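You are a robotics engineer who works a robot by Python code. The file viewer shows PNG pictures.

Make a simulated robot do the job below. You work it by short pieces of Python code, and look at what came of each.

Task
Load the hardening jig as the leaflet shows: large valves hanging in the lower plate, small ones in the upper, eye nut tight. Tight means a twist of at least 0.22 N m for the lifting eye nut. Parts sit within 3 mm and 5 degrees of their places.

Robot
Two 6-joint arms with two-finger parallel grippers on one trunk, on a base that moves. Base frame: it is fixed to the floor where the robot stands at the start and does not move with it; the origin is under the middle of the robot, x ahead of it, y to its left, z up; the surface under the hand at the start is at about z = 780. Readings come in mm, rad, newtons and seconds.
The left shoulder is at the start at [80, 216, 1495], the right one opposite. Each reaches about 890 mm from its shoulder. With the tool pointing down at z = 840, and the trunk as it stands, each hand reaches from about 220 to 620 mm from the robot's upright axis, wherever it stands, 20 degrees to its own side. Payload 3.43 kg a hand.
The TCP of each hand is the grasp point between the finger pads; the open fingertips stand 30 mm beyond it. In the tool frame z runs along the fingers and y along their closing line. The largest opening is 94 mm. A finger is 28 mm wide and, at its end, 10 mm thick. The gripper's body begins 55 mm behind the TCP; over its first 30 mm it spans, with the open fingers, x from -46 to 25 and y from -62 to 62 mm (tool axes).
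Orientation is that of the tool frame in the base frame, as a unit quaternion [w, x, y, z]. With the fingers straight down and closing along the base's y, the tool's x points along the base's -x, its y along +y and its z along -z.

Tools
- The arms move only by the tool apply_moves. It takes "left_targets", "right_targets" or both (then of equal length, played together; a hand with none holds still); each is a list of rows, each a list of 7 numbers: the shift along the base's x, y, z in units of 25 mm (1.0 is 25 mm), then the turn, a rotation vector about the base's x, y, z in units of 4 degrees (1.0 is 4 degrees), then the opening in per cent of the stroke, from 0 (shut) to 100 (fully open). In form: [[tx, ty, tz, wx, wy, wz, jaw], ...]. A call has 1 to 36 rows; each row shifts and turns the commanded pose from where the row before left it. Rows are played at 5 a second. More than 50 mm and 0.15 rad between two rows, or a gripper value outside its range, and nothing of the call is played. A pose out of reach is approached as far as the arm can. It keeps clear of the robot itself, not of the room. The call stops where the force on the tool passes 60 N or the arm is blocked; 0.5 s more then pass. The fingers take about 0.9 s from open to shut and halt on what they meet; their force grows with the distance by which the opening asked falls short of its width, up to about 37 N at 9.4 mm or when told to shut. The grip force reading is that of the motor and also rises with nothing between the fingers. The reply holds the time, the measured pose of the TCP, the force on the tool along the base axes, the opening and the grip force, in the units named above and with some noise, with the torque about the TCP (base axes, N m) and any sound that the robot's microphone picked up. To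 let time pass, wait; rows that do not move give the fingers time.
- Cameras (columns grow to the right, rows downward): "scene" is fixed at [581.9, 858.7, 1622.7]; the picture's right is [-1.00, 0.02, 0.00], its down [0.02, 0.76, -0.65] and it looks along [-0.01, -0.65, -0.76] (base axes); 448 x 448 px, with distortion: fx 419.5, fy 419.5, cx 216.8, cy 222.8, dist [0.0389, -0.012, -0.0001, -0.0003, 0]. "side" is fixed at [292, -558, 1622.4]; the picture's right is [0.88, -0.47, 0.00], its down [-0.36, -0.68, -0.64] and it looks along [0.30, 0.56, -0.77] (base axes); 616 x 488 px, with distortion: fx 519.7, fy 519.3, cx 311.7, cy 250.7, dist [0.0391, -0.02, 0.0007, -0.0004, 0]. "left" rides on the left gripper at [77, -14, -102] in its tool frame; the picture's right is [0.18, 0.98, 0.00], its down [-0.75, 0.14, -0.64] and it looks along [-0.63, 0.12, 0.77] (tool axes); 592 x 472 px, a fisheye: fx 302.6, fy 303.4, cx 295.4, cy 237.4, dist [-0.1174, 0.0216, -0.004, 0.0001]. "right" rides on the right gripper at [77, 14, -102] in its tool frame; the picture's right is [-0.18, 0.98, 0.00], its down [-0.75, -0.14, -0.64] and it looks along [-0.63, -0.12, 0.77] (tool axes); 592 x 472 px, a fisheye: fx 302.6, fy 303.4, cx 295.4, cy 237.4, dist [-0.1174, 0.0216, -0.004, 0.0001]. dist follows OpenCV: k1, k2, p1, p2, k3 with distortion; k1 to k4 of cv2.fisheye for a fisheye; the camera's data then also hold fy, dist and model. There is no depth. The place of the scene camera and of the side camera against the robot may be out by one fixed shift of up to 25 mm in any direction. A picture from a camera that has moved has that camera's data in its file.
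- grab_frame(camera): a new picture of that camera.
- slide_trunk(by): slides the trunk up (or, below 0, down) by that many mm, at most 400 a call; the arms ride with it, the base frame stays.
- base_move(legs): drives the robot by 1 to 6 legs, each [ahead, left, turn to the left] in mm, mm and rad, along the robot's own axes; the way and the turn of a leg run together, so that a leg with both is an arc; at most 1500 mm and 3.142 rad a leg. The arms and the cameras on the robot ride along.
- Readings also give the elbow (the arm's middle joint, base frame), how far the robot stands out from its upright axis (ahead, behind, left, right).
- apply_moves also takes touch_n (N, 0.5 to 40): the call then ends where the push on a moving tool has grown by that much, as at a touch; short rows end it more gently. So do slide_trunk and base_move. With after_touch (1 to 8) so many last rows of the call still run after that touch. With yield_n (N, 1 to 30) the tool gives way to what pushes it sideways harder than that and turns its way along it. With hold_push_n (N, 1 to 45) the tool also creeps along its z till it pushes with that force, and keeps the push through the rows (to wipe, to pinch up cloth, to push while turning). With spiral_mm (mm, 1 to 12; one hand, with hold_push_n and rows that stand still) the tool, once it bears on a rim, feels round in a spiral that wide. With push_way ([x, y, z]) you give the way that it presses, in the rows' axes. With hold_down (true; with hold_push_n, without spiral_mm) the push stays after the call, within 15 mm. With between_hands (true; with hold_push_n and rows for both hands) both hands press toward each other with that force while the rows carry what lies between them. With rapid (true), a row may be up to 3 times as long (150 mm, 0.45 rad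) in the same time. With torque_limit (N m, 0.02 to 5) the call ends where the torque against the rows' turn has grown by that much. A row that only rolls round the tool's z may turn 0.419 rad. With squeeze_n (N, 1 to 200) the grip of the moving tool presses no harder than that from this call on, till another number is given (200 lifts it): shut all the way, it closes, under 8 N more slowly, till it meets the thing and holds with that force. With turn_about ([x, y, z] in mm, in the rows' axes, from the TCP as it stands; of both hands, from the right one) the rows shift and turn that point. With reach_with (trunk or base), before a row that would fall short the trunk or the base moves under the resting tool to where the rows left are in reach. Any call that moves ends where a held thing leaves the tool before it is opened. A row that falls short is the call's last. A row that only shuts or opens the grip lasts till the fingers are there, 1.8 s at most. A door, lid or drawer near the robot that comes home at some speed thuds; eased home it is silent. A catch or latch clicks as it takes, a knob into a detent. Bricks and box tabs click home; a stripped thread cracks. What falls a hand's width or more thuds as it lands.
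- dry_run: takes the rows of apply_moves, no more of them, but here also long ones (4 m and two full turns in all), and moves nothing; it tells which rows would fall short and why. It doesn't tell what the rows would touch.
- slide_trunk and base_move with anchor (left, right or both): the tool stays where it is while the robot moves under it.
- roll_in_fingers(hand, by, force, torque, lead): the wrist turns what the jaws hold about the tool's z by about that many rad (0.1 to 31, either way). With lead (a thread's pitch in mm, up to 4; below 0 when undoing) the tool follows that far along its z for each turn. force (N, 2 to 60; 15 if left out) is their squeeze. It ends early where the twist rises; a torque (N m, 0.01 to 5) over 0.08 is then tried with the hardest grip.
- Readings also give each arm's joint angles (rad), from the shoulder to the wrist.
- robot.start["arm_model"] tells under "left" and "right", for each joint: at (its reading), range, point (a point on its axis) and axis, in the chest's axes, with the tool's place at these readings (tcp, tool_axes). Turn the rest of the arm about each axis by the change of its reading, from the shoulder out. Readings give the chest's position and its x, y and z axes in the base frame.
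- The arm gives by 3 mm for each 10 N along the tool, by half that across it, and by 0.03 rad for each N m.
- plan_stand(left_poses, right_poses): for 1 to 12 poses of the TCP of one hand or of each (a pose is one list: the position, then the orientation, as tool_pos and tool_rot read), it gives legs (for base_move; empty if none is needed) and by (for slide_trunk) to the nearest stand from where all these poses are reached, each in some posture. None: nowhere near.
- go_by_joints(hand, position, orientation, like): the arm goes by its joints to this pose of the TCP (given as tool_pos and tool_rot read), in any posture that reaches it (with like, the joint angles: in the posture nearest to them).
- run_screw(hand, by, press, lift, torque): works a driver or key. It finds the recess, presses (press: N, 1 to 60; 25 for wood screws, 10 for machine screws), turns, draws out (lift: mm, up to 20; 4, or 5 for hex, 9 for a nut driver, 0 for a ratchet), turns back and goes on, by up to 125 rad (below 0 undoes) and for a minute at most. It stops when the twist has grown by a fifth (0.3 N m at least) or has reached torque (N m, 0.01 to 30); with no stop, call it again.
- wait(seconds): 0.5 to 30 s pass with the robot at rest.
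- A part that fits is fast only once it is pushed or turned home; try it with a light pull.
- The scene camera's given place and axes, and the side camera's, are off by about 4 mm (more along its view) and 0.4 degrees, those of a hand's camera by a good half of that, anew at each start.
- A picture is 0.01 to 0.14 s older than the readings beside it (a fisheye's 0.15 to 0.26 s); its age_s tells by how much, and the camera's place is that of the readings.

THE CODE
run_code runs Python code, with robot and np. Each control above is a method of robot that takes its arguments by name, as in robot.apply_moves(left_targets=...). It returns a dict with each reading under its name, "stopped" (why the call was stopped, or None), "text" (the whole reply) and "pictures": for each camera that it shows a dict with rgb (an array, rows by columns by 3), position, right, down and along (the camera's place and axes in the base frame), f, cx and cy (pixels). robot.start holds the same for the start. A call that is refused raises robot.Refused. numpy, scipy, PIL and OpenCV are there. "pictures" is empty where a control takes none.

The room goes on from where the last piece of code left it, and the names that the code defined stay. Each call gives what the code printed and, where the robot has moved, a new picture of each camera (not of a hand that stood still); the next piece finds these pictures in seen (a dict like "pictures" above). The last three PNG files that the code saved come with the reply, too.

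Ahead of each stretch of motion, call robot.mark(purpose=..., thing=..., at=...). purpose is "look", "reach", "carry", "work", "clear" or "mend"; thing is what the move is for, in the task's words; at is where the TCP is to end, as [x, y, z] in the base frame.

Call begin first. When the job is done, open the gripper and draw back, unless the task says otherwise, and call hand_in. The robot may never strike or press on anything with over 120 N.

Request:
begin()

```text
The code runs in /workdir/runs/start0.
clock: 0.0
left_tool_pos: [627.3, 134.4, 1084.6]
left_tool_rot: [0.0, 0.0, 1.0, 0.0]
left_force: [-0.3, 0.0, -0.1]
left_torque: [0.02, 0.03, -0.02]
left_grip_width: 94.3
left_finger_force: 0.1
left_joint angles: [-0.147, 0.621, 0.0, 1.279, 0.0, -1.901, 0.148]
left_elbow: [316.6, 181.6, 1223.3]
right_tool_pos: [521.1, -368.0, 1055.2]
right_tool_rot: [0.0, 0.0, 1.0, 0.0]
right_force: [0.2, 0.5, -0.1]
right_torque: [0.01, 0.0, 0.04]
right_grip_width: 94.1
right_finger_force: 0.1
right_joint angles: [0.333, 0.354, 0.0, 1.625, 0.0, -1.979, -0.333]
right_elbow: [231.8, -264.6, 1167.3]
trunk travel left (down, up): [-826.0, 14.0]
robot x, y, heading: [-1.5, 0.5, -0.003]
stands out: [674.0, 332.0, 304.0, 430.0]
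chest position: [0.6, 0.1, 1494.9]
chest axes: [[1.0, 0.0, -0.0003], [0.0, 1.0, 0.0001], [0.0003, -0.0001, 1.0]]
at 0 s; pictures: scene, right, left, side
```

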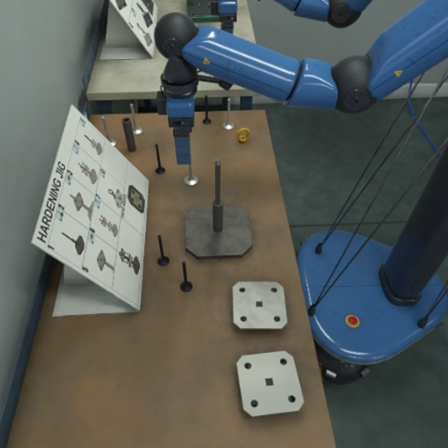

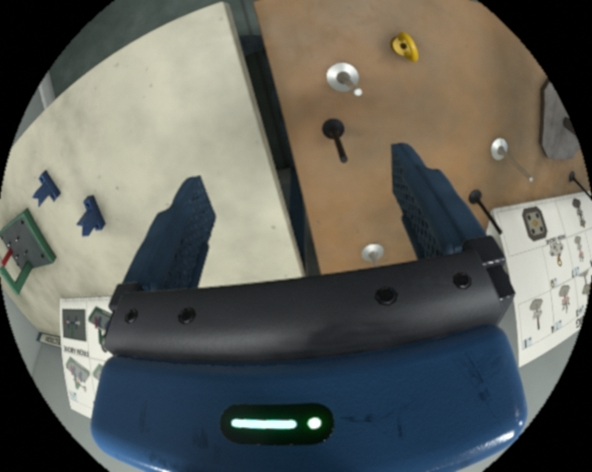

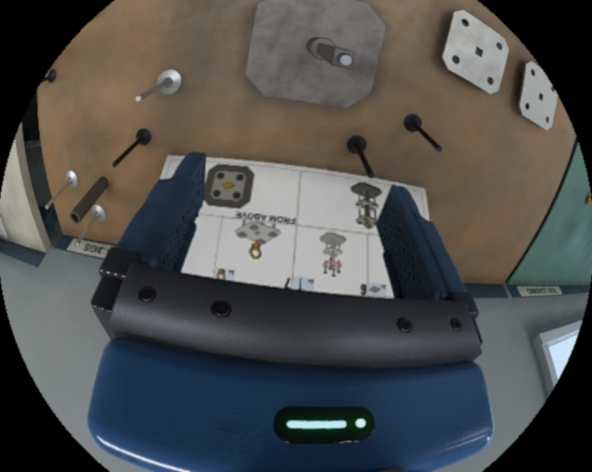

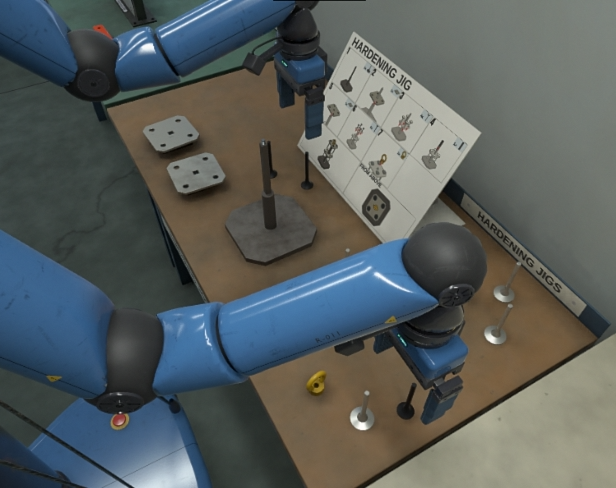

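```python
import numpy as np, cv2
from PIL import Image
print(robot.start.keys())
P=robot.start['pictures']
for k,v in P.items():
    print(k,{a:(b if a!='rgb' else b.shape) for a,b in v.items()})
def crop(img,x0,y0,x1,y1,s,name):
    c=img[y0:y1,x0:x1]
    c=cv2.resize(c,None,fx=s,fy=s,interpolation=cv2.INTER_CUBIC)
    Image.fromarray(c).save(name)
crop(P['side']['rgb'],290,20,490,250,5,'a.png')
crop(P['scene']['rgb'],20,95,160,320,5,'b.png')
crop(P['left']['rgb'],150,140,450,310,4,'c.png')
print(robot.start['arm_model'])
```

```text
dict_keys(['stopped', 'text', 'clock', 'left_tool_pos', 'left_tool_rot', 'left_force', 'left_torque', 'left_grip_width', 'left_finger_force', 'left_joint angles', 'left_elbow', 'right_tool_pos', 'right_tool_rot', 'right_force', 'right_torque', 'right_grip_width', 'right_finger_force', 'right_joint angles', 'right_elbow', 'trunk travel left (down, up)', 'robot x, y, heading', 'stands out', 'chest position', 'chest axes', 'pictures', 'arm_model'])
scene {'position': array([ 581.9,  858.7, 1622.7]), 'right': array([-0.9998,  0.0207,  0.    ]), 'down': array([ 0.0157,  0.7583, -0.6517]), 'along': array([-0.0135, -0.6515, -0.7585]), 'f': 419.5, 'cx': 216.8, 'cy': 222.8, 'fy': 419.5, 'dist': array([ 0.0389, -0.012 , -0.0001, -0.0003,  0.    ]), 'model': 'radial', 'age_s': 0.069, 'rgb': (448, 448, 3)}
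right {'position': array([ 445.3, -352.5, 1155. ]), 'right': array([ 0.1852,  0.9827, -0.0014]), 'down': array([ 0.7542, -0.1413,  0.6414]), 'along': array([ 0.6301, -0.1198, -0.7673]), 'f': 302.6, 'cx': 295.4, 'cy': 237.4, 'fy': 303.4, 'dist': array([-1.174e-01,  2.160e-02, -4.000e-03,  1.000e-04]), 'model': 'fisheye', 'age_s': 0.175, 'rgb': (472, 592, 3)}
left {'position': array([ 550.6,  119.3, 1185.9]), 'right': array([-0.1853,  0.9827,  0.0018]), 'down': array([0.7524, 0.1407, 0.6436]), 'along': array([ 0.6321,  0.1206, -0.7654]), 'f': 302.6, 'cx': 295.4, 'cy': 237.4, 'fy': 303.4, 'dist': array([-1.174e-01,  2.160e-02, -4.000e-03,  1.000e-04]), 'model': 'fisheye', 'age_s': 0.203, 'rgb': (472, 592, 3)}
side {'position': array([ 292. , -558. , 1622.4]), 'right': array([ 0.8838, -0.468 ,  0.    ]), 'down': array([-0.36  , -0.6799, -0.6388]), 'along': array([ 0.2989,  0.5645, -0.7694]), 'f': 519.7, 'cx': 311.7, 'cy': 250.7, 'fy': 519.3, 'dist': array([ 0.0391, -0.02  ,  0.0007, -0.0004,  0.    ]), 'model': 'radial', 'age_s': 0.091, 'rgb': (488, 616, 3)}
{'left': {'at': [-0.14713, 0.62046, 0.0, 1.28002, 0.00017, -1.90049, 0.14783], 'range': [[-1.8675, 1.8675], [-1.15192, 2.16421], [0.0, 0.0], [0.03491, 2.56563], [-2.86234, 2.86234], [-2.00713, 2.00713], [-3.00197, 3.00197]], 'point': [[79.5, 215.7, 102.1], [79.6, 215.7, 0.2], [142.1, 206.4, -88.2], [317.9, 180.4, -273.1], [424.9, 164.5, -275.1], [627.0, 134.6, -205.1], [627.0, 134.6, -275.1]], 'axis': [[-0.0003, 0.0001, 1.0], [-0.1466, -0.9892, 0.0], [0.0, 0.0, 0.0], [-0.1466, -0.9892, 0.0], [-0.9358, 0.1386, -0.3242], [-0.1466, -0.9892, 0.0002], [-0.0004, 0.0003, 1.0]], 'slides': [False, False, False, False, False, False, False], 'tcp': [627.0, 134.6, -410.1], 'tool_axes': [[-1.0, -0.0007, -0.0004], [-0.0007, 1.0, -0.0003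], [0.0004, -0.0003, -1.0]]}, 'right': {'at': [0.33283, 0.35448, 0.0, 1.6249, 0.0, -1.97938, -0.33283], 'range': [[-1.8675, 1.8675], [-1.15192, 2.16421], [0.0, 0.0], [0.03491, 2.56563], [-2.86234, 2.86234], [-2.00713, 2.00713], [-3.00197, 3.00197]], 'point': [[79.5, -215.5, 102.1], [79.6, -215.6, 0.2], [115.3, -227.9, -101.7], [231.3, -268.0, -326.8], [333.4, -303.3, -320.3], [520.6, -368.0, -234.5], [520.7, -368.0, -304.5]], 'axis': [[0.0003, -0.0001, -1.0], [-0.3267, -0.9451, 0.0], [0.0, 0.0, 0.0], [-0.3267, -0.9451, 0.0], [0.8672, -0.2998, 0.3975], [-0.3268, -0.9451, 0.0], [0.0003, -0.0001, -1.0]], 'slides': [False, False, False, False, False, False, False], 'tcp': [520.7, -368.1, -439.5], 'tool_axes': [[-1.0, 0.0, -0.0003], [0.0, 1.0, -0.0001], [0.0003, -0.0001, -1.0]]}}
at 0 s; pictures: a.png, b.png, c.png
```

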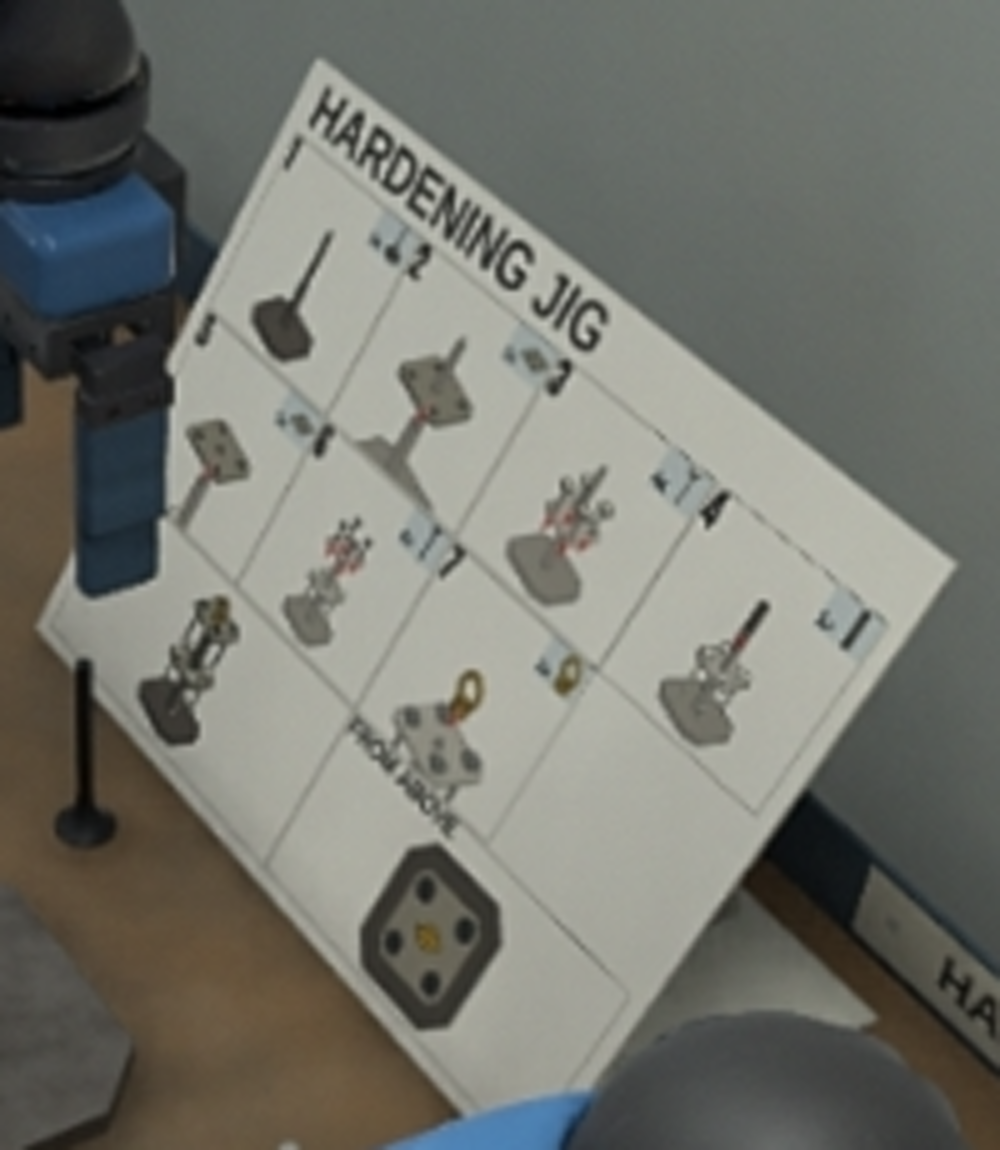

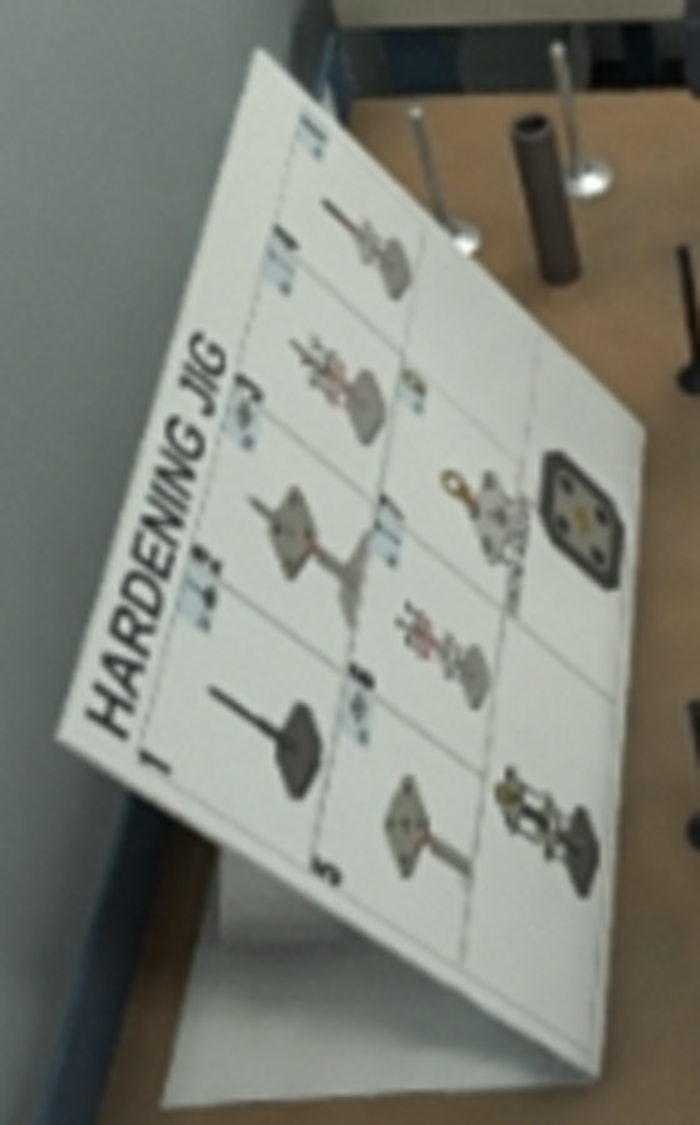

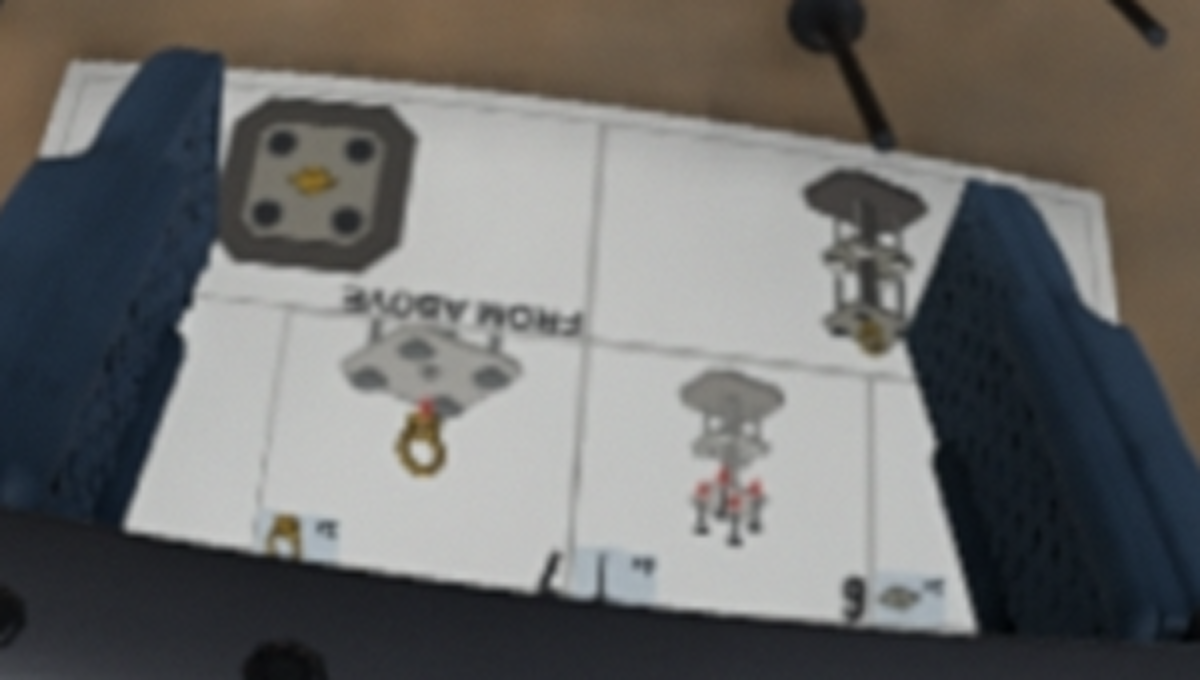

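```python
def avg(cam,n=8):
    fs=[robot.grab_frame(camera=cam) for _ in range(n)]
    f0=fs[-1]
    if 'pictures' in f0: fs=[f['pictures'][cam] for f in fs]
    d=dict(fs[-1]); d['rgb']=np.clip(np.mean([f['rgb'].astype(float) for f in fs],0)+0.5,0,255).astype(np.uint8)
    d['flt']=np.mean([f['rgb'].astype(float) for f in fs],0)
    for k in ['position','right','down','along']:
        d[k]=np.mean([f[k] for f in fs],0)
    return d
r=robot.grab_frame(camera='scene'); print(r.keys(), r.get('text'))
A={c:avg(c,10) for c in ['scene','side','left','right']}
def crop(img,x0,y0,x1,y1,s,name,gamma=1.0):
    c=img[y0:y1,x0:x1].astype(np.float32)
    c=cv2.resize(c,None,fx=s,fy=s,interpolation=cv2.INTER_CUBIC)
    c=255*(np.clip(c,0,255)/255)**gamma
    Image.fromarray(c.astype(np.uint8)).save(name)
crop(A['scene']['flt'],150,140,320,430,4,'a.png',0.8)
crop(A['side']['flt'],130,100,340,280,5,'b.png',0.8)
crop(A['left']['flt'],230,0,580,180,4,'c.png',0.8)
```

```text
dict_keys(['stopped', 'text', 'taken', 'pictures']) taken
at 0 s; pictures: a.png, b.png, c.png
```

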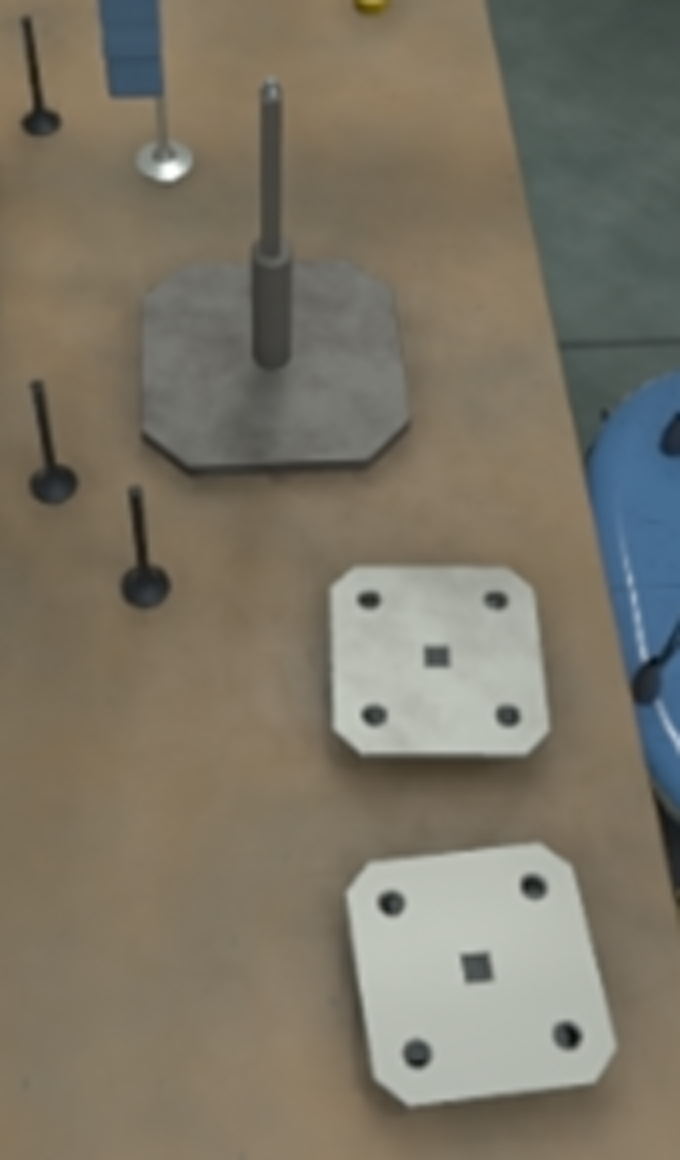

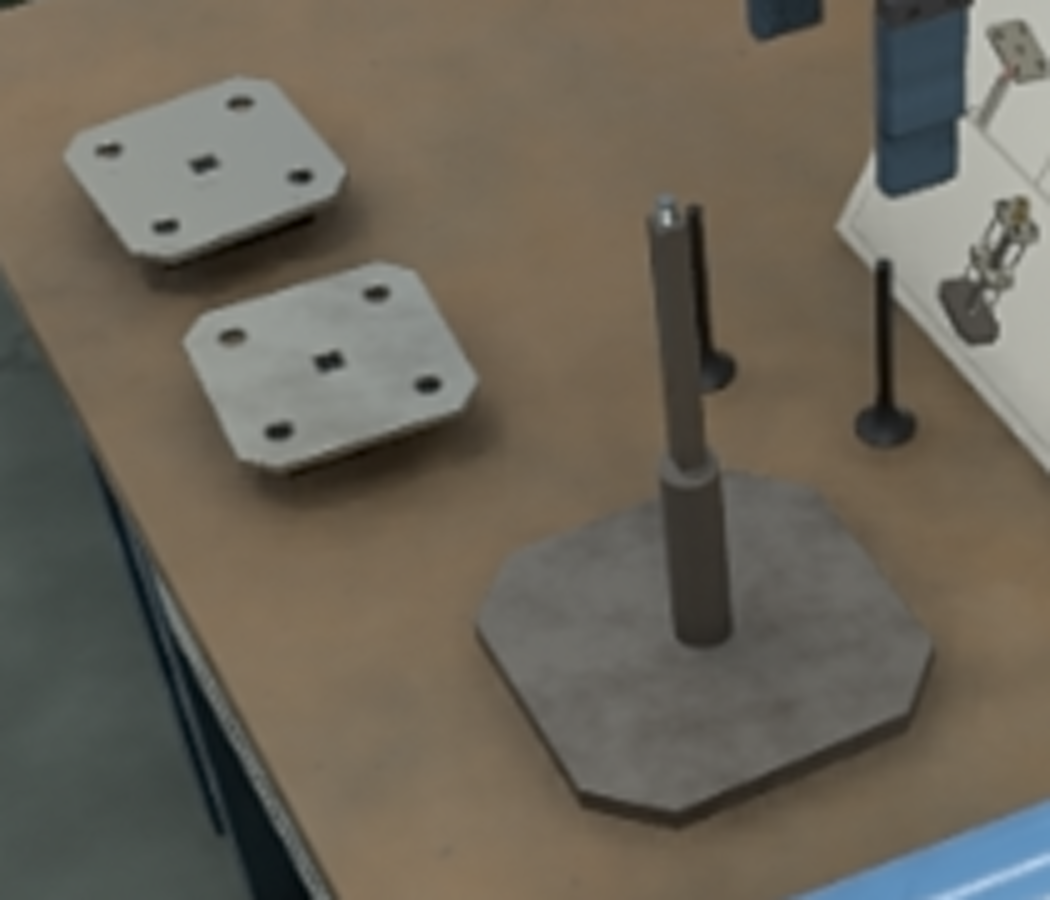

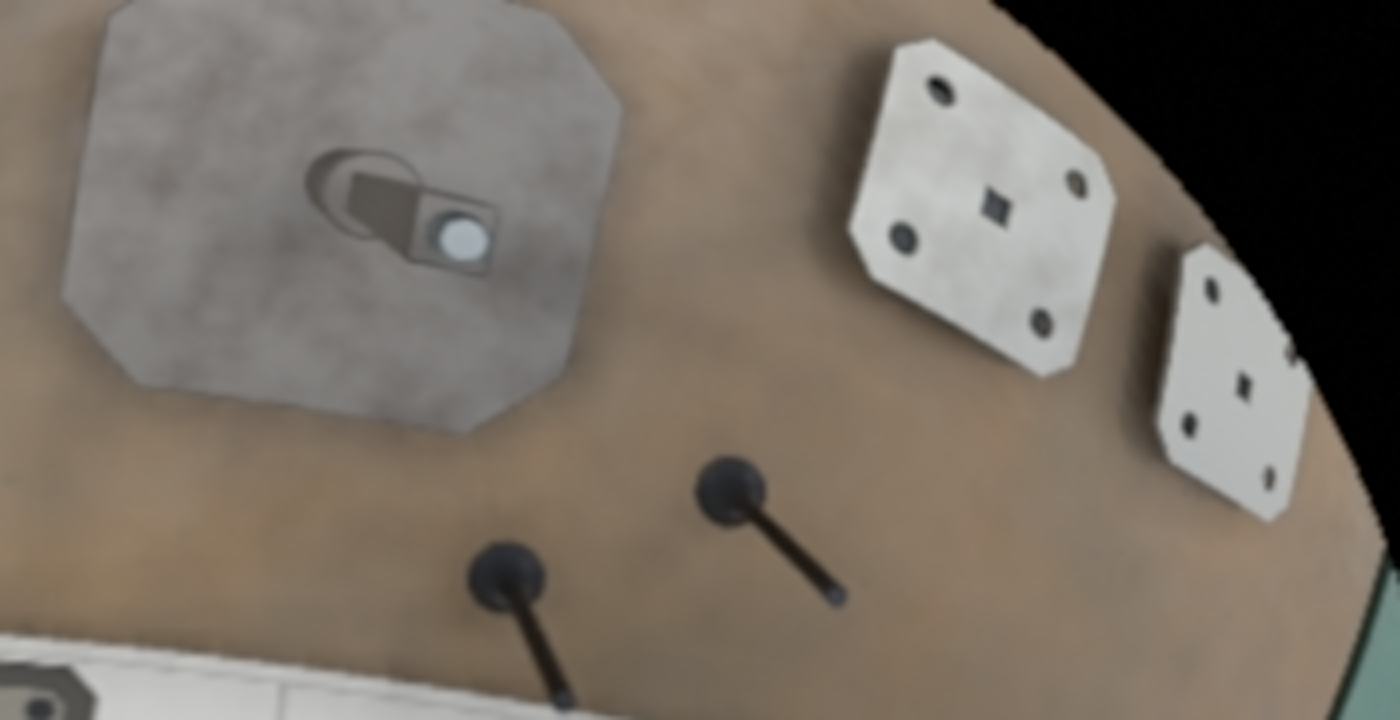

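```python
from scipy.spatial.transform import Rotation as Rot
from scipy.optimize import least_squares
np.set_printoptions(precision=2,suppress=True,linewidth=160)
def Kof(c): return np.array([[c['f'],0,c['cx']],[0,c.get('fy',c['f']),c['cy']],[0,0,1.]])
def Rof(c):
    R=np.array([c['right'],c['down'],c['along']],float)
    u,s,vt=np.linalg.svd(R); return u@vt
def proj(c,X):
    X=np.atleast_2d(np.array(X,float)); Y=(X-c['position'])@Rof(c).T
    d=c['dist']
    if c['model']=='fisheye':
        r=np.hypot(Y[:,0],Y[:,1]); th=np.arctan2(r,Y[:,2])
        td=th*(1+d[0]*th**2+d[1]*th**4+d[2]*th**6+d[3]*th**8)
        x=td*Y[:,0]/np.maximum(r,1e-9); y=td*Y[:,1]/np.maximum(r,1e-9)
    else:
        a=Y[:,0]/Y[:,2]; b=Y[:,1]/Y[:,2]; r2=a*a+b*b
        k=1+d[0]*r2+d[1]*r2**2+d[4]*r2**3
        x=a*k+2*d[2]*a*b+d[3]*(r2+2*a*a); y=b*k+d[2]*(r2+2*b*b)+2*d[3]*a*b
    return np.c_[c['f']*x+c['cx'],c['fy']*y+c['cy']]
def ray(c,uv):
    u,v=uv; d=c['dist']
    if c['model']=='fisheye':
        x=(u-c['cx'])/c['f']; y=(v-c['cy'])/c['fy']; td=np.hypot(x,y); th=td
        for i in range(30):
            f=th*(1+d[0]*th**2+d[1]*th**4+d[2]*th**6+d[3]*th**8)-td
            th-=f/(1+3*d[0]*th**2+5*d[1]*th**4+7*d[2]*th**6+9*d[3]*th**8)
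        v3=np.array([np.sin(th)*x/max(td,1e-9),np.sin(th)*y/max(td,1e-9),np.cos(th)])
    else:
        p=cv2.undistortPoints(np.array([[[u,v]]],float),Kof(c),np.array(d,float))[0,0]
        v3=np.array([p[0],p[1],1.]); v3/=np.linalg.norm(v3)
    return Rof(c).T@v3
def onz(c,uv,z):
    d=ray(c,uv); return c['position']+d*(z-c['position'][2])/d[2]
def tri(obs):
    Am=np.zeros((3,3)); b=np.zeros(3)
    for c,uv in obs:
        d=ray(c,uv); M=np.eye(3)-np.outer(d,d); Am+=M; b+=M@c['position']
    X=np.linalg.solve(Am,b)
    return X,[float(np.linalg.norm(np.cross(X-c['position'],ray(c,uv)))) for c,uv in obs]
def unc(x,y,x0,y0,s): return (x0+(x+0.5)/s-0.5,y0+(y+0.5)/s-0.5)
crop(A['scene']['flt'],90,80,270,200,7,'a.png',0.8)
crop(A['side']['flt'],290,230,560,450,5,'b.png',0.8)
crop(A['right']['flt'],300,10,592,280,4,'c.png',0.8)
```

```text
at 0 s; pictures: a.png, b.png, c.png
```

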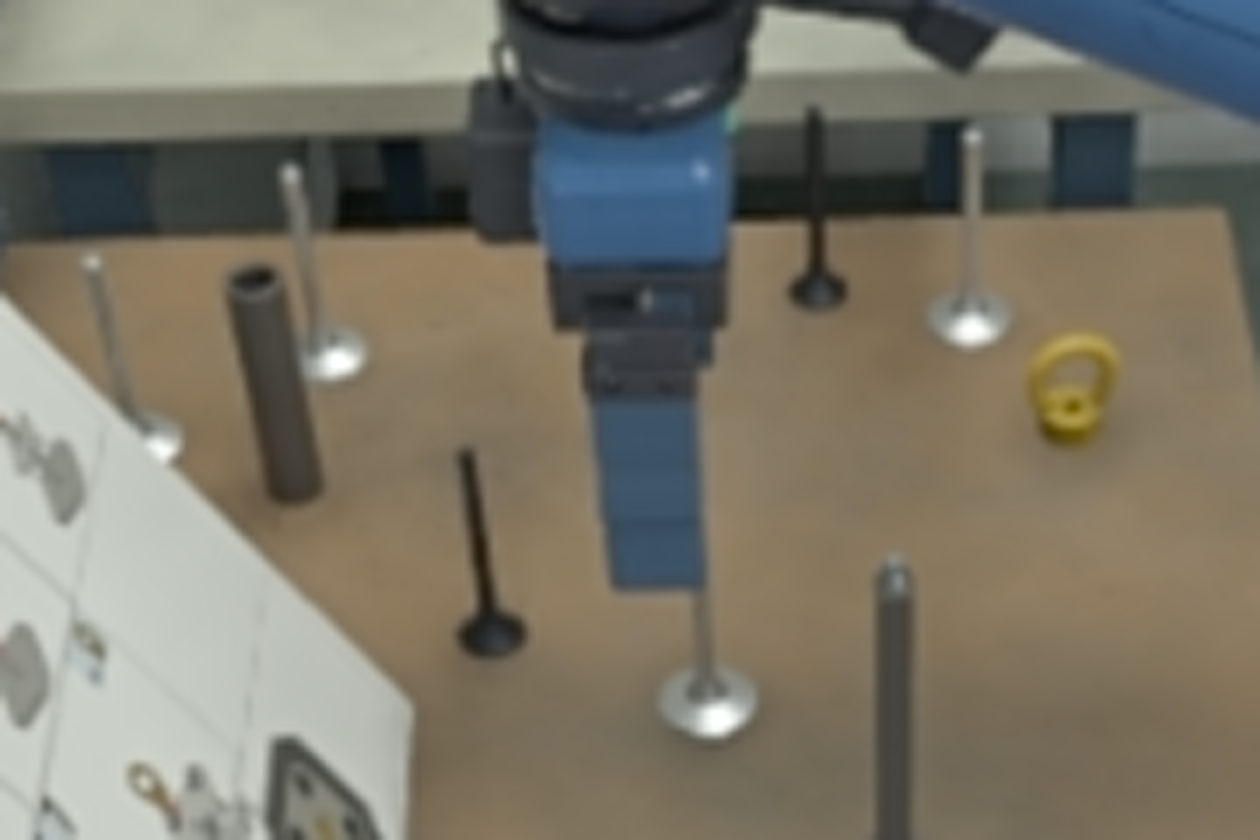

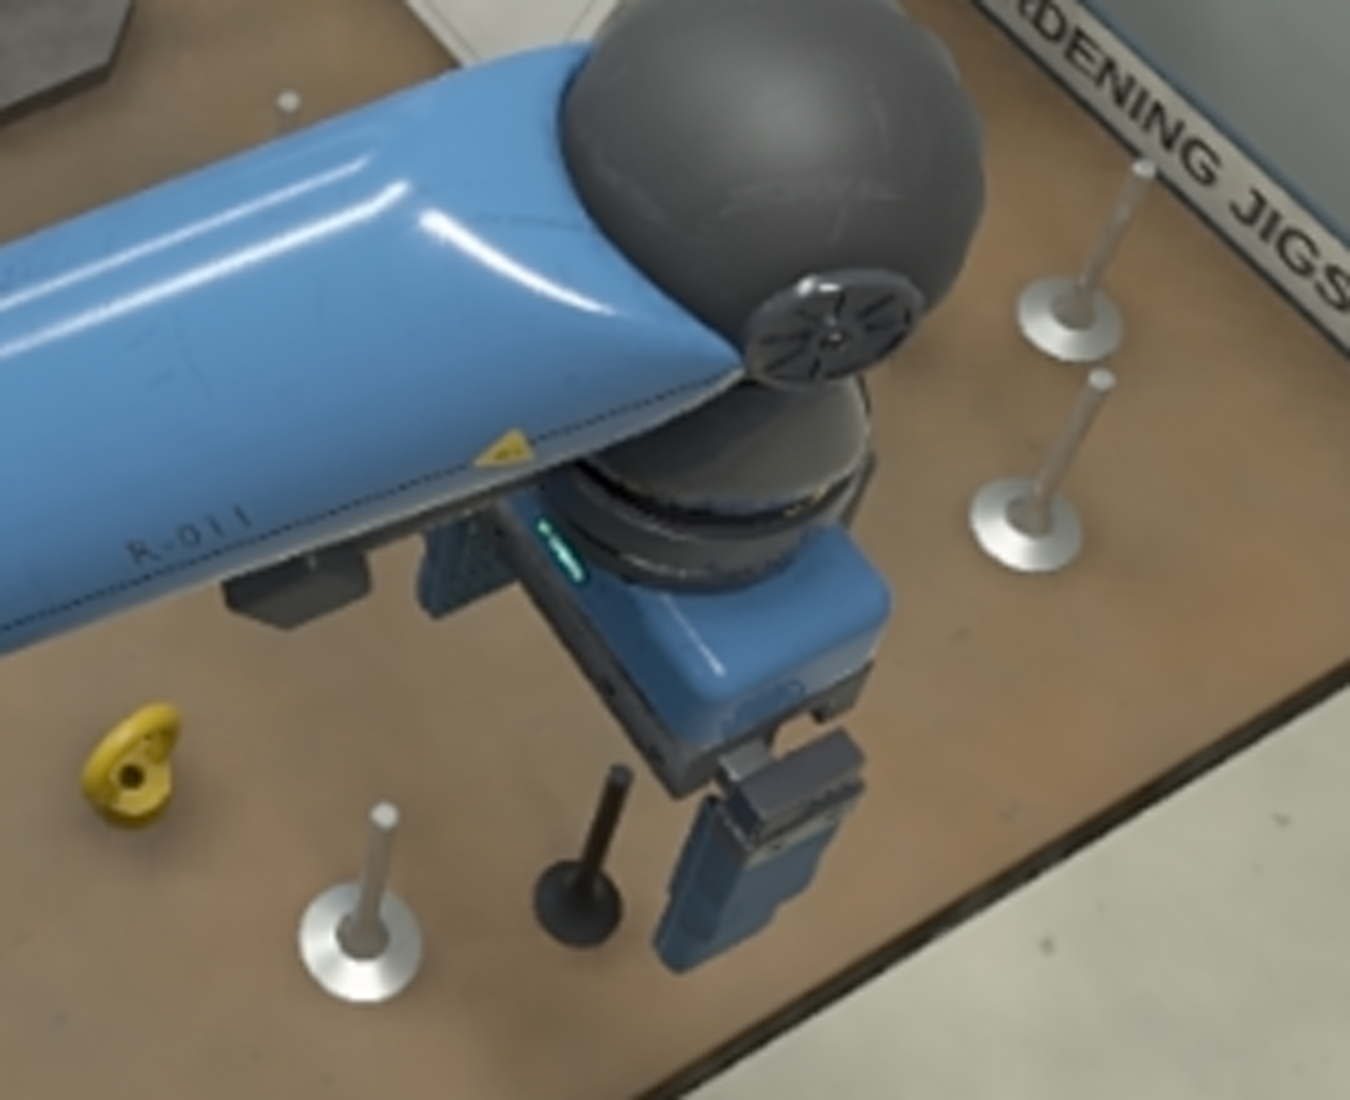

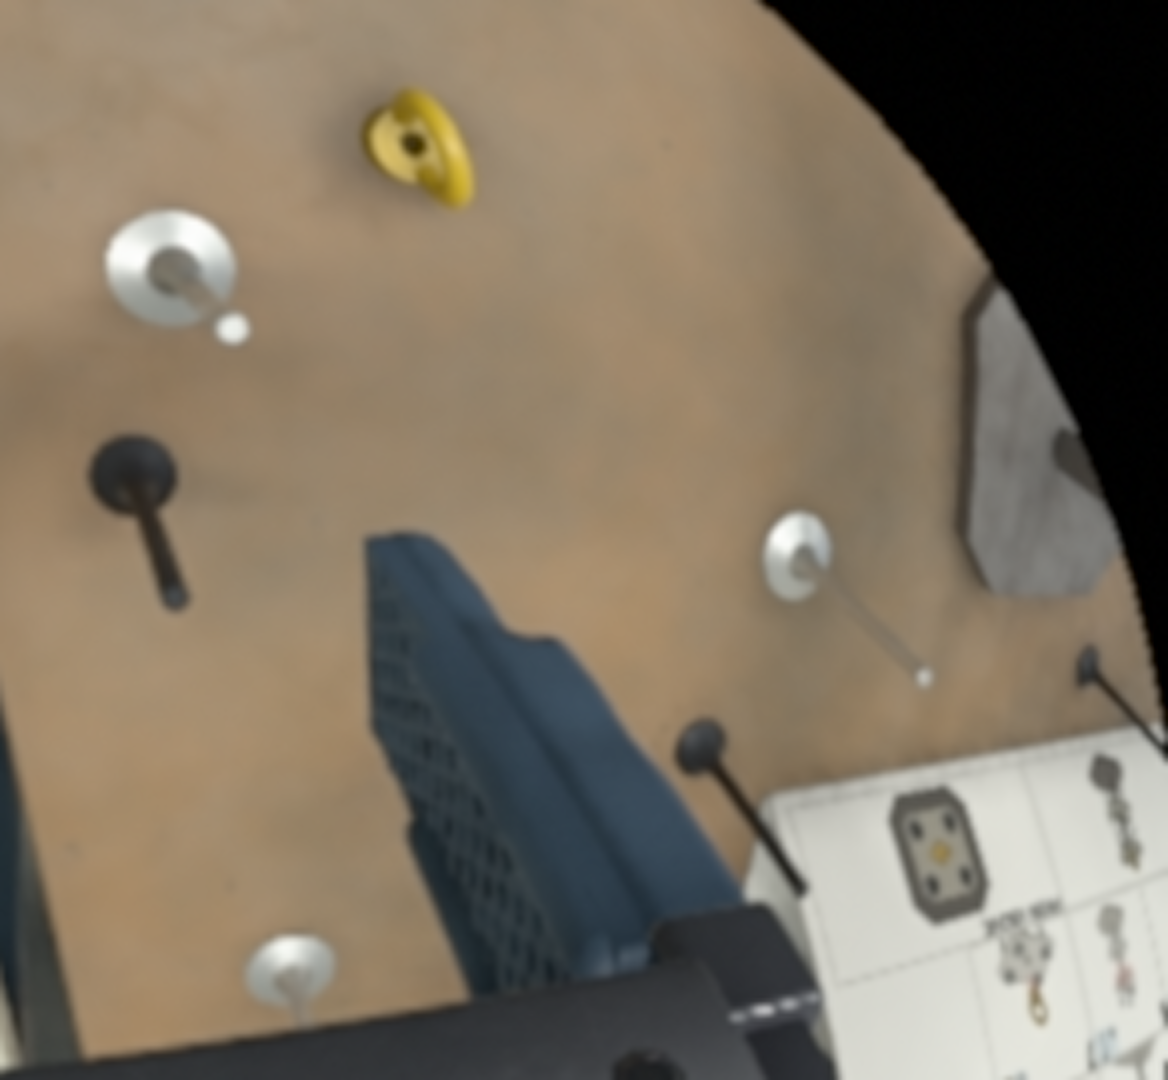

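```python
crop(A['left']['flt'],20,50,220,260,5,'a.png',0.8)
crop(A['right']['flt'],375,20,435,75,16,'b.png',0.8)
crop(A['side']['flt'],295,360,340,405,20,'c.png',0.8)
```

```text
at 0 s; pictures: a.png, b.png, c.png
```

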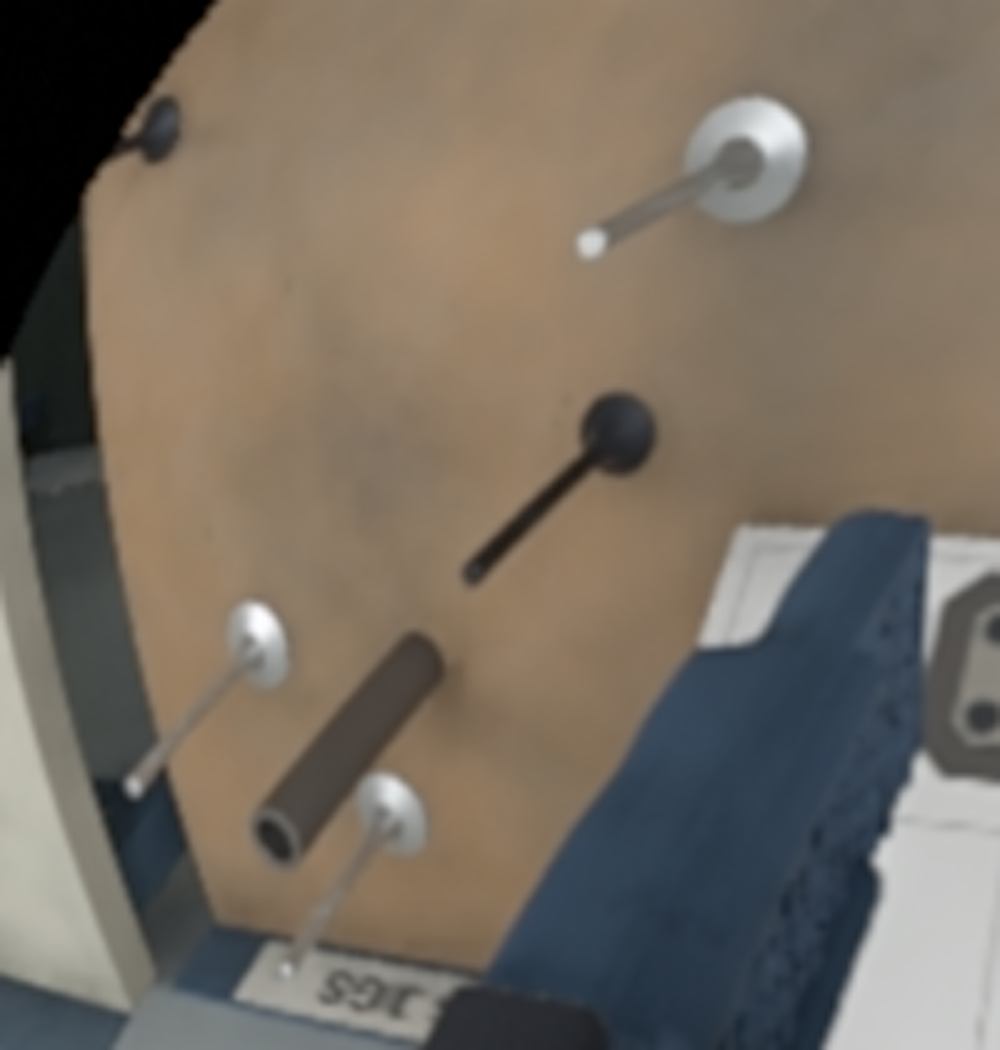

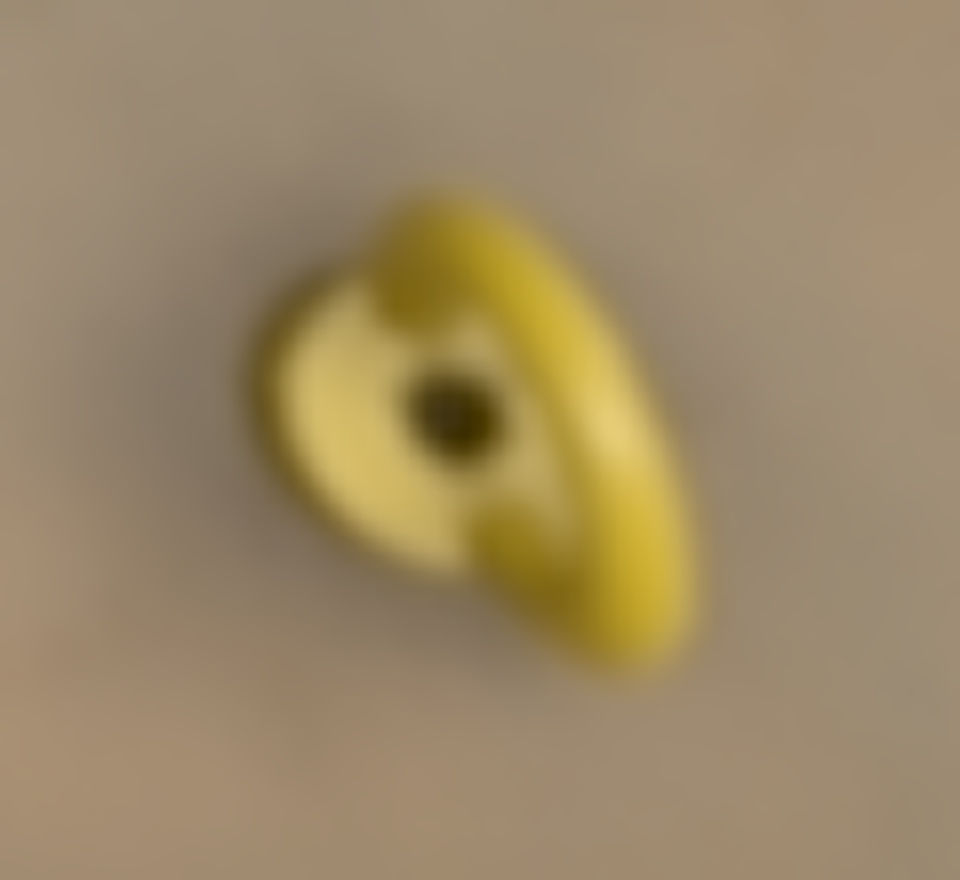

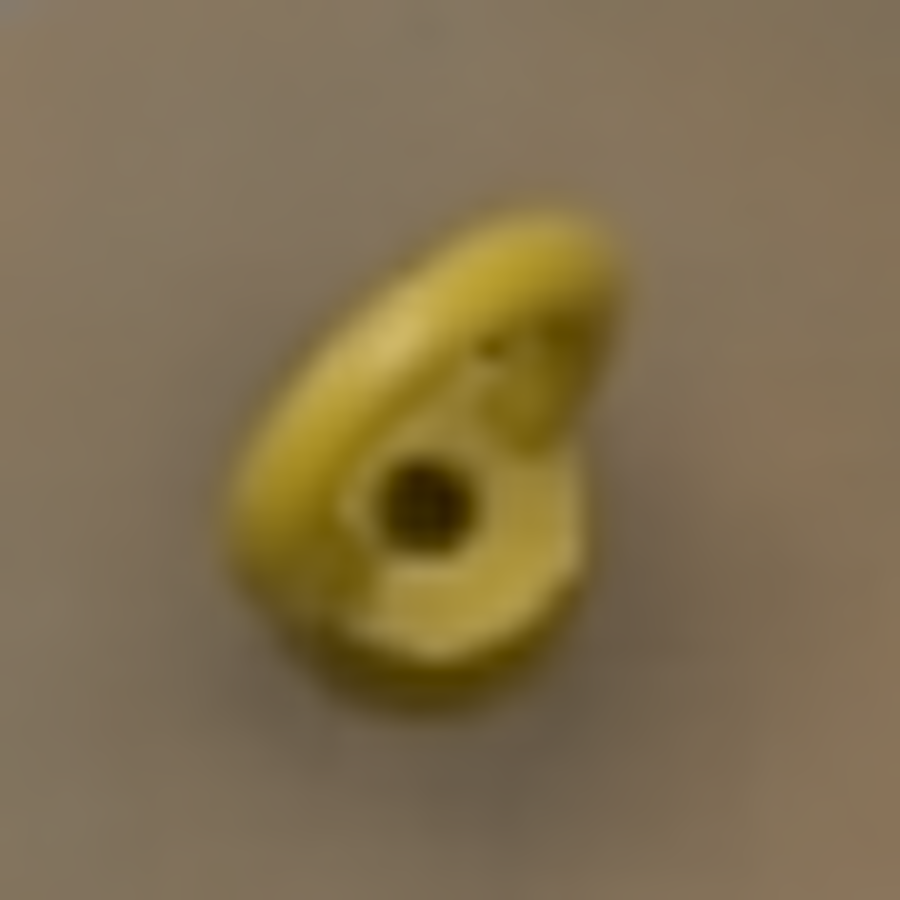

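```python
obs=[]
def add(cam,x0,y0,s,**kw):
    for k,(x,y) in kw.items(): obs.append((cam,k,np.array(unc(x,y,x0,y0,s))))
add('scene',150,140,4,stud=(271,82),P1c=(437,657),P1a=(369,599),P1b=(496,600),P1d=(374,715),P1e=(508,715),P2c=(477,967),P2a=(391,903),P2b=(533,886),P2d=(417,1053),P2e=(567,1035),S3t=(37,384),S3b=(53,484),S4t=(135,490),S4b=(145,587))
add('scene',90,80,7,L4t=(92,262),L3t=(290,172),L3b=(330,355),slv=(254,280),S1t=(465,453),S1b=(492,635),L1b=(708,705),S2t=(813,110),S2b=(818,291),L2t=(973,135),L2b=(970,321),nut=(1072,404))
add('side',130,100,5,P2c=(204,163),P2e=(108,150),P2d=(240,103),P2a=(301,177),P2b=(165,227),P1c=(328,360),P1e=(231,336),P1d=(376,293),P1a=(427,384),P1b=(278,431),stud=(666,204),S4t=(695,208),S4b=(708,371),S3t=(883,262),S3b=(885,426))
add('side',290,230,5,L1t=(288,101),L4t=(1144,168),L4b=(1070,319),L3t=(1101,379),L3b=(1026,525),L2t=(384,816),L2b=(360,942),S2t=(620,774),S2b=(577,902),nut=(131,776))
add('left',230,0,4,stud=(464,239),P1c=(996,207),P1b=(940,90),P1e=(1076,183),P1a=(903,238),P1d=(1041,323),P2c=(1244,386),P2b=(1211,290),P2a=(1189,425),P2d=(1269,478),S3b=(506,577),S3t=(565,701),S4b=(730,490),S4t=(836,596))
add('left',20,50,5,L1b=(746,159),L1t=(591,242),S1b=(618,432),S1t=(472,574),L3b=(258,643),L3t=(134,787),L4b=(392,814),L4t=(287,969),slv=(277,838),S2b=(159,128))
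add('right',300,10,4,nut=(414,144),L2b=(170,268),L2t=(232,328),S2b=(133,474),S2t=(176,598),L1b=(797,555),L1t=(924,677),S1b=(700,745),S1t=(800,889),L3b=(290,970),S3b=(1087,667))
def corr(c,p):
    d=dict(c); d['position']=c['position']+p[:3]; R=Rot.from_rotvec(p[3:6]).as_matrix()
    for k in ['right','down','along']: d[k]=R@c[k]
    return d
names=sorted(set(o[1] for o in obs)); cams=['scene','side','left','right']
X0=np.array([tri([(A[c],uv) for c,k,uv in obs if k==n])[0] for n in names])
def res(p):
    sh=p[:3]; cp=p[3:27].reshape(4,6).copy(); X=p[27:].reshape(-1,3)
    r=list(sh/14)
    for i,c in enumerate(cams):
        sp,sr=(3,0.005) if i<2 else (1.5,0.003)
        r+=list(cp[i,:3]/sp)+list(cp[i,3:]/sr)
    cp[:2,:3]+=sh
    C={c:corr(A[c],cp[i]) for i,c in enumerate(cams)}
    for c,k,uv in obs: r+=list((proj(C[c],X[names.index(k)])[0]-uv)/0.35)
    G=lambda n:X[names.index(n)]
    zb=np.mean([G(v+'b')[2] for v in ['L1','L2','L3','L4','S1','S2','S3','S4']])
    for v in ['L1','L2','L3','L4','S1','S2','S3','S4']:
        r+=list((G(v+'t')-G(v+'b'))[:2]/0.2); r.append((G(v+'b')[2]-zb)/0.4)
    for g in (['L1t','L2t','L3t','L4t'],['S1t','S2t','S3t','S4t'],[n for n in names if n[0]=='P']):
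        z=np.array([G(n)[2] for n in g]); r+=list((z-z.mean())/0.2)
    return np.array(r)
sol=least_squares(res,np.r_[np.zeros(27),X0.ravel()],x_scale='jac')
print(sol.cost,sol.x[:3]); cp=sol.x[3:27].reshape(4,6).copy(); print(np.c_[cp[:,:3],np.degrees(cp[:,3:])])
cp[:2,:3]+=sol.x[:3]
CP={c:cp[i] for i,c in enumerate(cams)}
C={c:corr(A[c],CP[c]) for c in cams}
W={n:x for n,x in zip(names,sol.x[27:].reshape(-1,3))}
for n in names: print(n,W[n],[ (c,np.round(proj(C[c],W[n])[0]-uv,1).tolist()) for c,k,uv in obs if k==n])
```

```text
23.139802663577168 [-12.39 -12.56   5.61]
[[ 0.84 -1.42 -0.95  0.06 -0.16  0.01]
 [-1.41  0.85  1.21  0.01  0.03 -0.04]
 [-1.5   1.08 -0.17  0.04 -0.04 -0.18]
 [ 1.64 -0.93  0.11 -0.06 -0.22  0.1 ]]
L1b [630.47 -48.05 780.25] [('scene', [0.0, -0.4]), ('left', [0.1, -0.1]), ('right', [-0.3, 0.0])]
L1t [630.47 -48.1  878.02] [('side', [0.2, -0.0]), ('left', [0.3, -0.0]), ('right', [-0.1, -0.1])]
L2b [ 511.66 -306.83  780.13] [('scene', [-0.0, -0.3]), ('side', [0.1, 0.0]), ('right', [0.2, -0.0])]
L2t [ 511.69 -306.81  878.  ] [('scene', [0.1, 0.4]), ('side', [-0.0, -0.1]), ('right', [-0.2, -0.0])]
L3b [ 813.9  -286.39  780.3 ] [('scene', [-0.7, -0.1]), ('side', [-0.1, 0.0]), ('left', [0.0, 0.1]), ('right', [0.2, -0.3])]
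L3t [ 813.94 -286.35  877.97] [('scene', [0.1, 0.0]), ('side', [0.2, -0.0]), ('left', [-0.2, -0.3])]
L4b [ 891.14 -222.15  780.47] [('side', [-0.2, 0.2]), ('left', [0.2, -0.2])]
L4t [ 891.09 -222.13  877.87] [('scene', [0.1, -0.1]), ('side', [0.1, -0.2]), ('left', [-0.3, 0.4])]
P1a [505.25 340.11 804.84] [('scene', [0.0, 0.0]), ('side', [0.2, -0.0]), ('left', [0.1, -0.1])]
P1b [433.25 342.   804.83] [('scene', [0.1, -0.1]), ('side', [0.1, 0.0]), ('left', [0.1, -0.0])]
P1c [469.97 377.48 804.81] [('scene', [0.0, -0.2]), ('side', [0.0, 0.0]), ('left', [0.2, 0.0])]
P1d [507.   412.42 804.84] [('scene', [0.0, 0.0]), ('side', [0.1, -0.0]), ('left', [0.0, -0.0])]
P1e [434.9  414.05 804.87] [('scene', [-0.0, 0.1]), ('side', [0.0, 0.3]), ('left', [0.0, 0.1])]
P2a [505.07 515.03 804.81] [('scene', [-0.1, -0.1]), ('side', [-0.1, -0.2]), ('left', [-0.1, -0.0])]
P2b [433.05 507.91 804.83] [('scene', [0.1, -0.0]), ('side', [0.1, -0.1]), ('left', [0.0, -0.1])]
P2c [465.36 547.42 804.84] [('scene', [0.0, -0.0]), ('side', [-0.1, 0.0]), ('left', [-0.1, 0.1])]
P2d [497.83 586.86 804.87] [('scene', [-0.1, 0.1]), ('side', [-0.0, -0.0]), ('left', [-0.2, -0.1])]
P2e [426.15 579.84 804.84] [('scene', [0.0, 0.0]), ('side', [0.1, 0.0])]
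S1b [722.69 -91.21 780.14] [('scene', [0.1, 0.0]), ('left', [-0.0, 0.0]), ('right', [-0.1, 0.4])]
S1t [722.74 -91.23 877.96] [('scene', [0.2, -0.1]), ('left', [-0.1, -0.3]), ('right', [0.4, 0.4])]
S2b [ 583.07 -329.39  780.28] [('scene', [0.1, 0.2]), ('side', [-0.0, 0.2]), ('left', [-0.0, 0.1]), ('right', [0.1, 0.2])]
S2t [ 583.1  -329.38  878.05] [('scene', [0.1, 0.2]), ('side', [-0.0, 0.1]), ('right', [-0.0, -0.0])]
S3b [693.04 238.51 780.31] [('scene', [0.1, 0.0]), ('side', [0.1, -0.1]), ('left', [0.1, -0.0]), ('right', [-0.1, -0.2])]
S3t [693.01 238.53 878.07] [('scene', [-0.1, 0.2]), ('side', [0.2, 0.3]), ('left', [0.0, 0.1])]
S4b [634.63 313.3  780.13] [('scene', [0.0, -0.2]), ('side', [-0.2, -0.1]), ('left', [-0.1, 0.3])]
S4t [634.66 313.3  878.03] [('scene', [-0.1, -0.1]), ('side', [-0.2, 0.1]), ('left', [0.0, -0.1])]
nut [ 468.91 -224.14  793.74] [('scene', [-0.0, 0.0]), ('side', [-0.0, -0.2]), ('right', [-0.2, -0.1])]
slv [ 816.91 -190.82  889.3 ] [('scene', [0.1, 0.2]), ('left', [-0.1, 0.1])]
stud [ 556.95  149.23 1024.26] [('scene', [-0.2, 0.2]), ('side', [-0.4, -0.2]), ('left', [-0.1, 0.0])]
at 0 s; pictures: none, as the robot has not moved
```

```python
def warp(c,O,U,V,w,h,s,gamma=0.8,grid=10):
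    # picture of plane O + a U + b V, a in [-w/2,w/2] (right), b in [-h/2,h/2] (up)
    a=(np.arange(int(w*s))+0.5)/s-w/2; b=h/2-(np.arange(int(h*s))+0.5)/s
    aa,bb=np.meshgrid(a,b)
    X=np.array(O,float)+aa[...,None]*np.array(U,float)+bb[...,None]*np.array(V,float)
    uv=proj(c,X.reshape(-1,3)).reshape(aa.shape+(2,)).astype(np.float32)
    src=c.get('flt',c['rgb']).astype(np.float32)
    im=cv2.remap(src,uv[...,0],uv[...,1],cv2.INTER_CUBIC)
    im=(255*(np.clip(im,0,255)/255)**gamma).astype(np.uint8)
    if grid:
        ov=im.copy()
        for g in np.arange(-(w//2//grid)*grid,w/2,grid):
            x=int((g+w/2)*s); cv2.line(ov,(x,0),(x,im.shape[0]),(255,0,0) if g==0 else (0,255,255),1)
        for g in np.arange(-(h//2//grid)*grid,h/2,grid):
            y=int((h/2-g)*s); cv2.line(ov,(0,y),(im.shape[1],y),(255,0,0) if g==0 else (0,255,255),1)
        im=cv2.addWeighted(ov,0.3,im,0.7,0)
    return im
def top(c,O,w,h,s,**k): return warp(c,O,[0,-1,0],[1,0,0],w,h,s,**k)   # up = +x, right = -y
def vert(c,O,w,h,s,**k):
    d=np.array(O,float)-c['position']; d[2]=0; d/=np.linalg.norm(d)
    return warp(c,O,[d[1],-d[0],0],[0,0,1],w,h,s,**k)
def save(name,*ims): Image.fromarray(np.hstack(ims)).save(name)
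Image.fromarray(np.vstack([np.hstack([top(C[c],W[p],120,120,4) for c in ['scene','side','left']]) for p in ['P1c','P2c']])).save('a.png')
save('b.png',*[vert(C[c],[W['stud'][0],W['stud'][1],900],60,280,4) for c in ['scene','side']],*[vert(C[c],[W['slv'][0],W['slv'][1],900],60,280,4) for c in ['scene','left']])
save('c.png',top(C['left'],[W['stud'][0],W['stud'][1],1012],40,40,16),top(C['left'],[W['stud'][0],W['stud'][1],790],160,160,4))
```

```text
at 0 s; pictures: a.png, b.png, c.png
```

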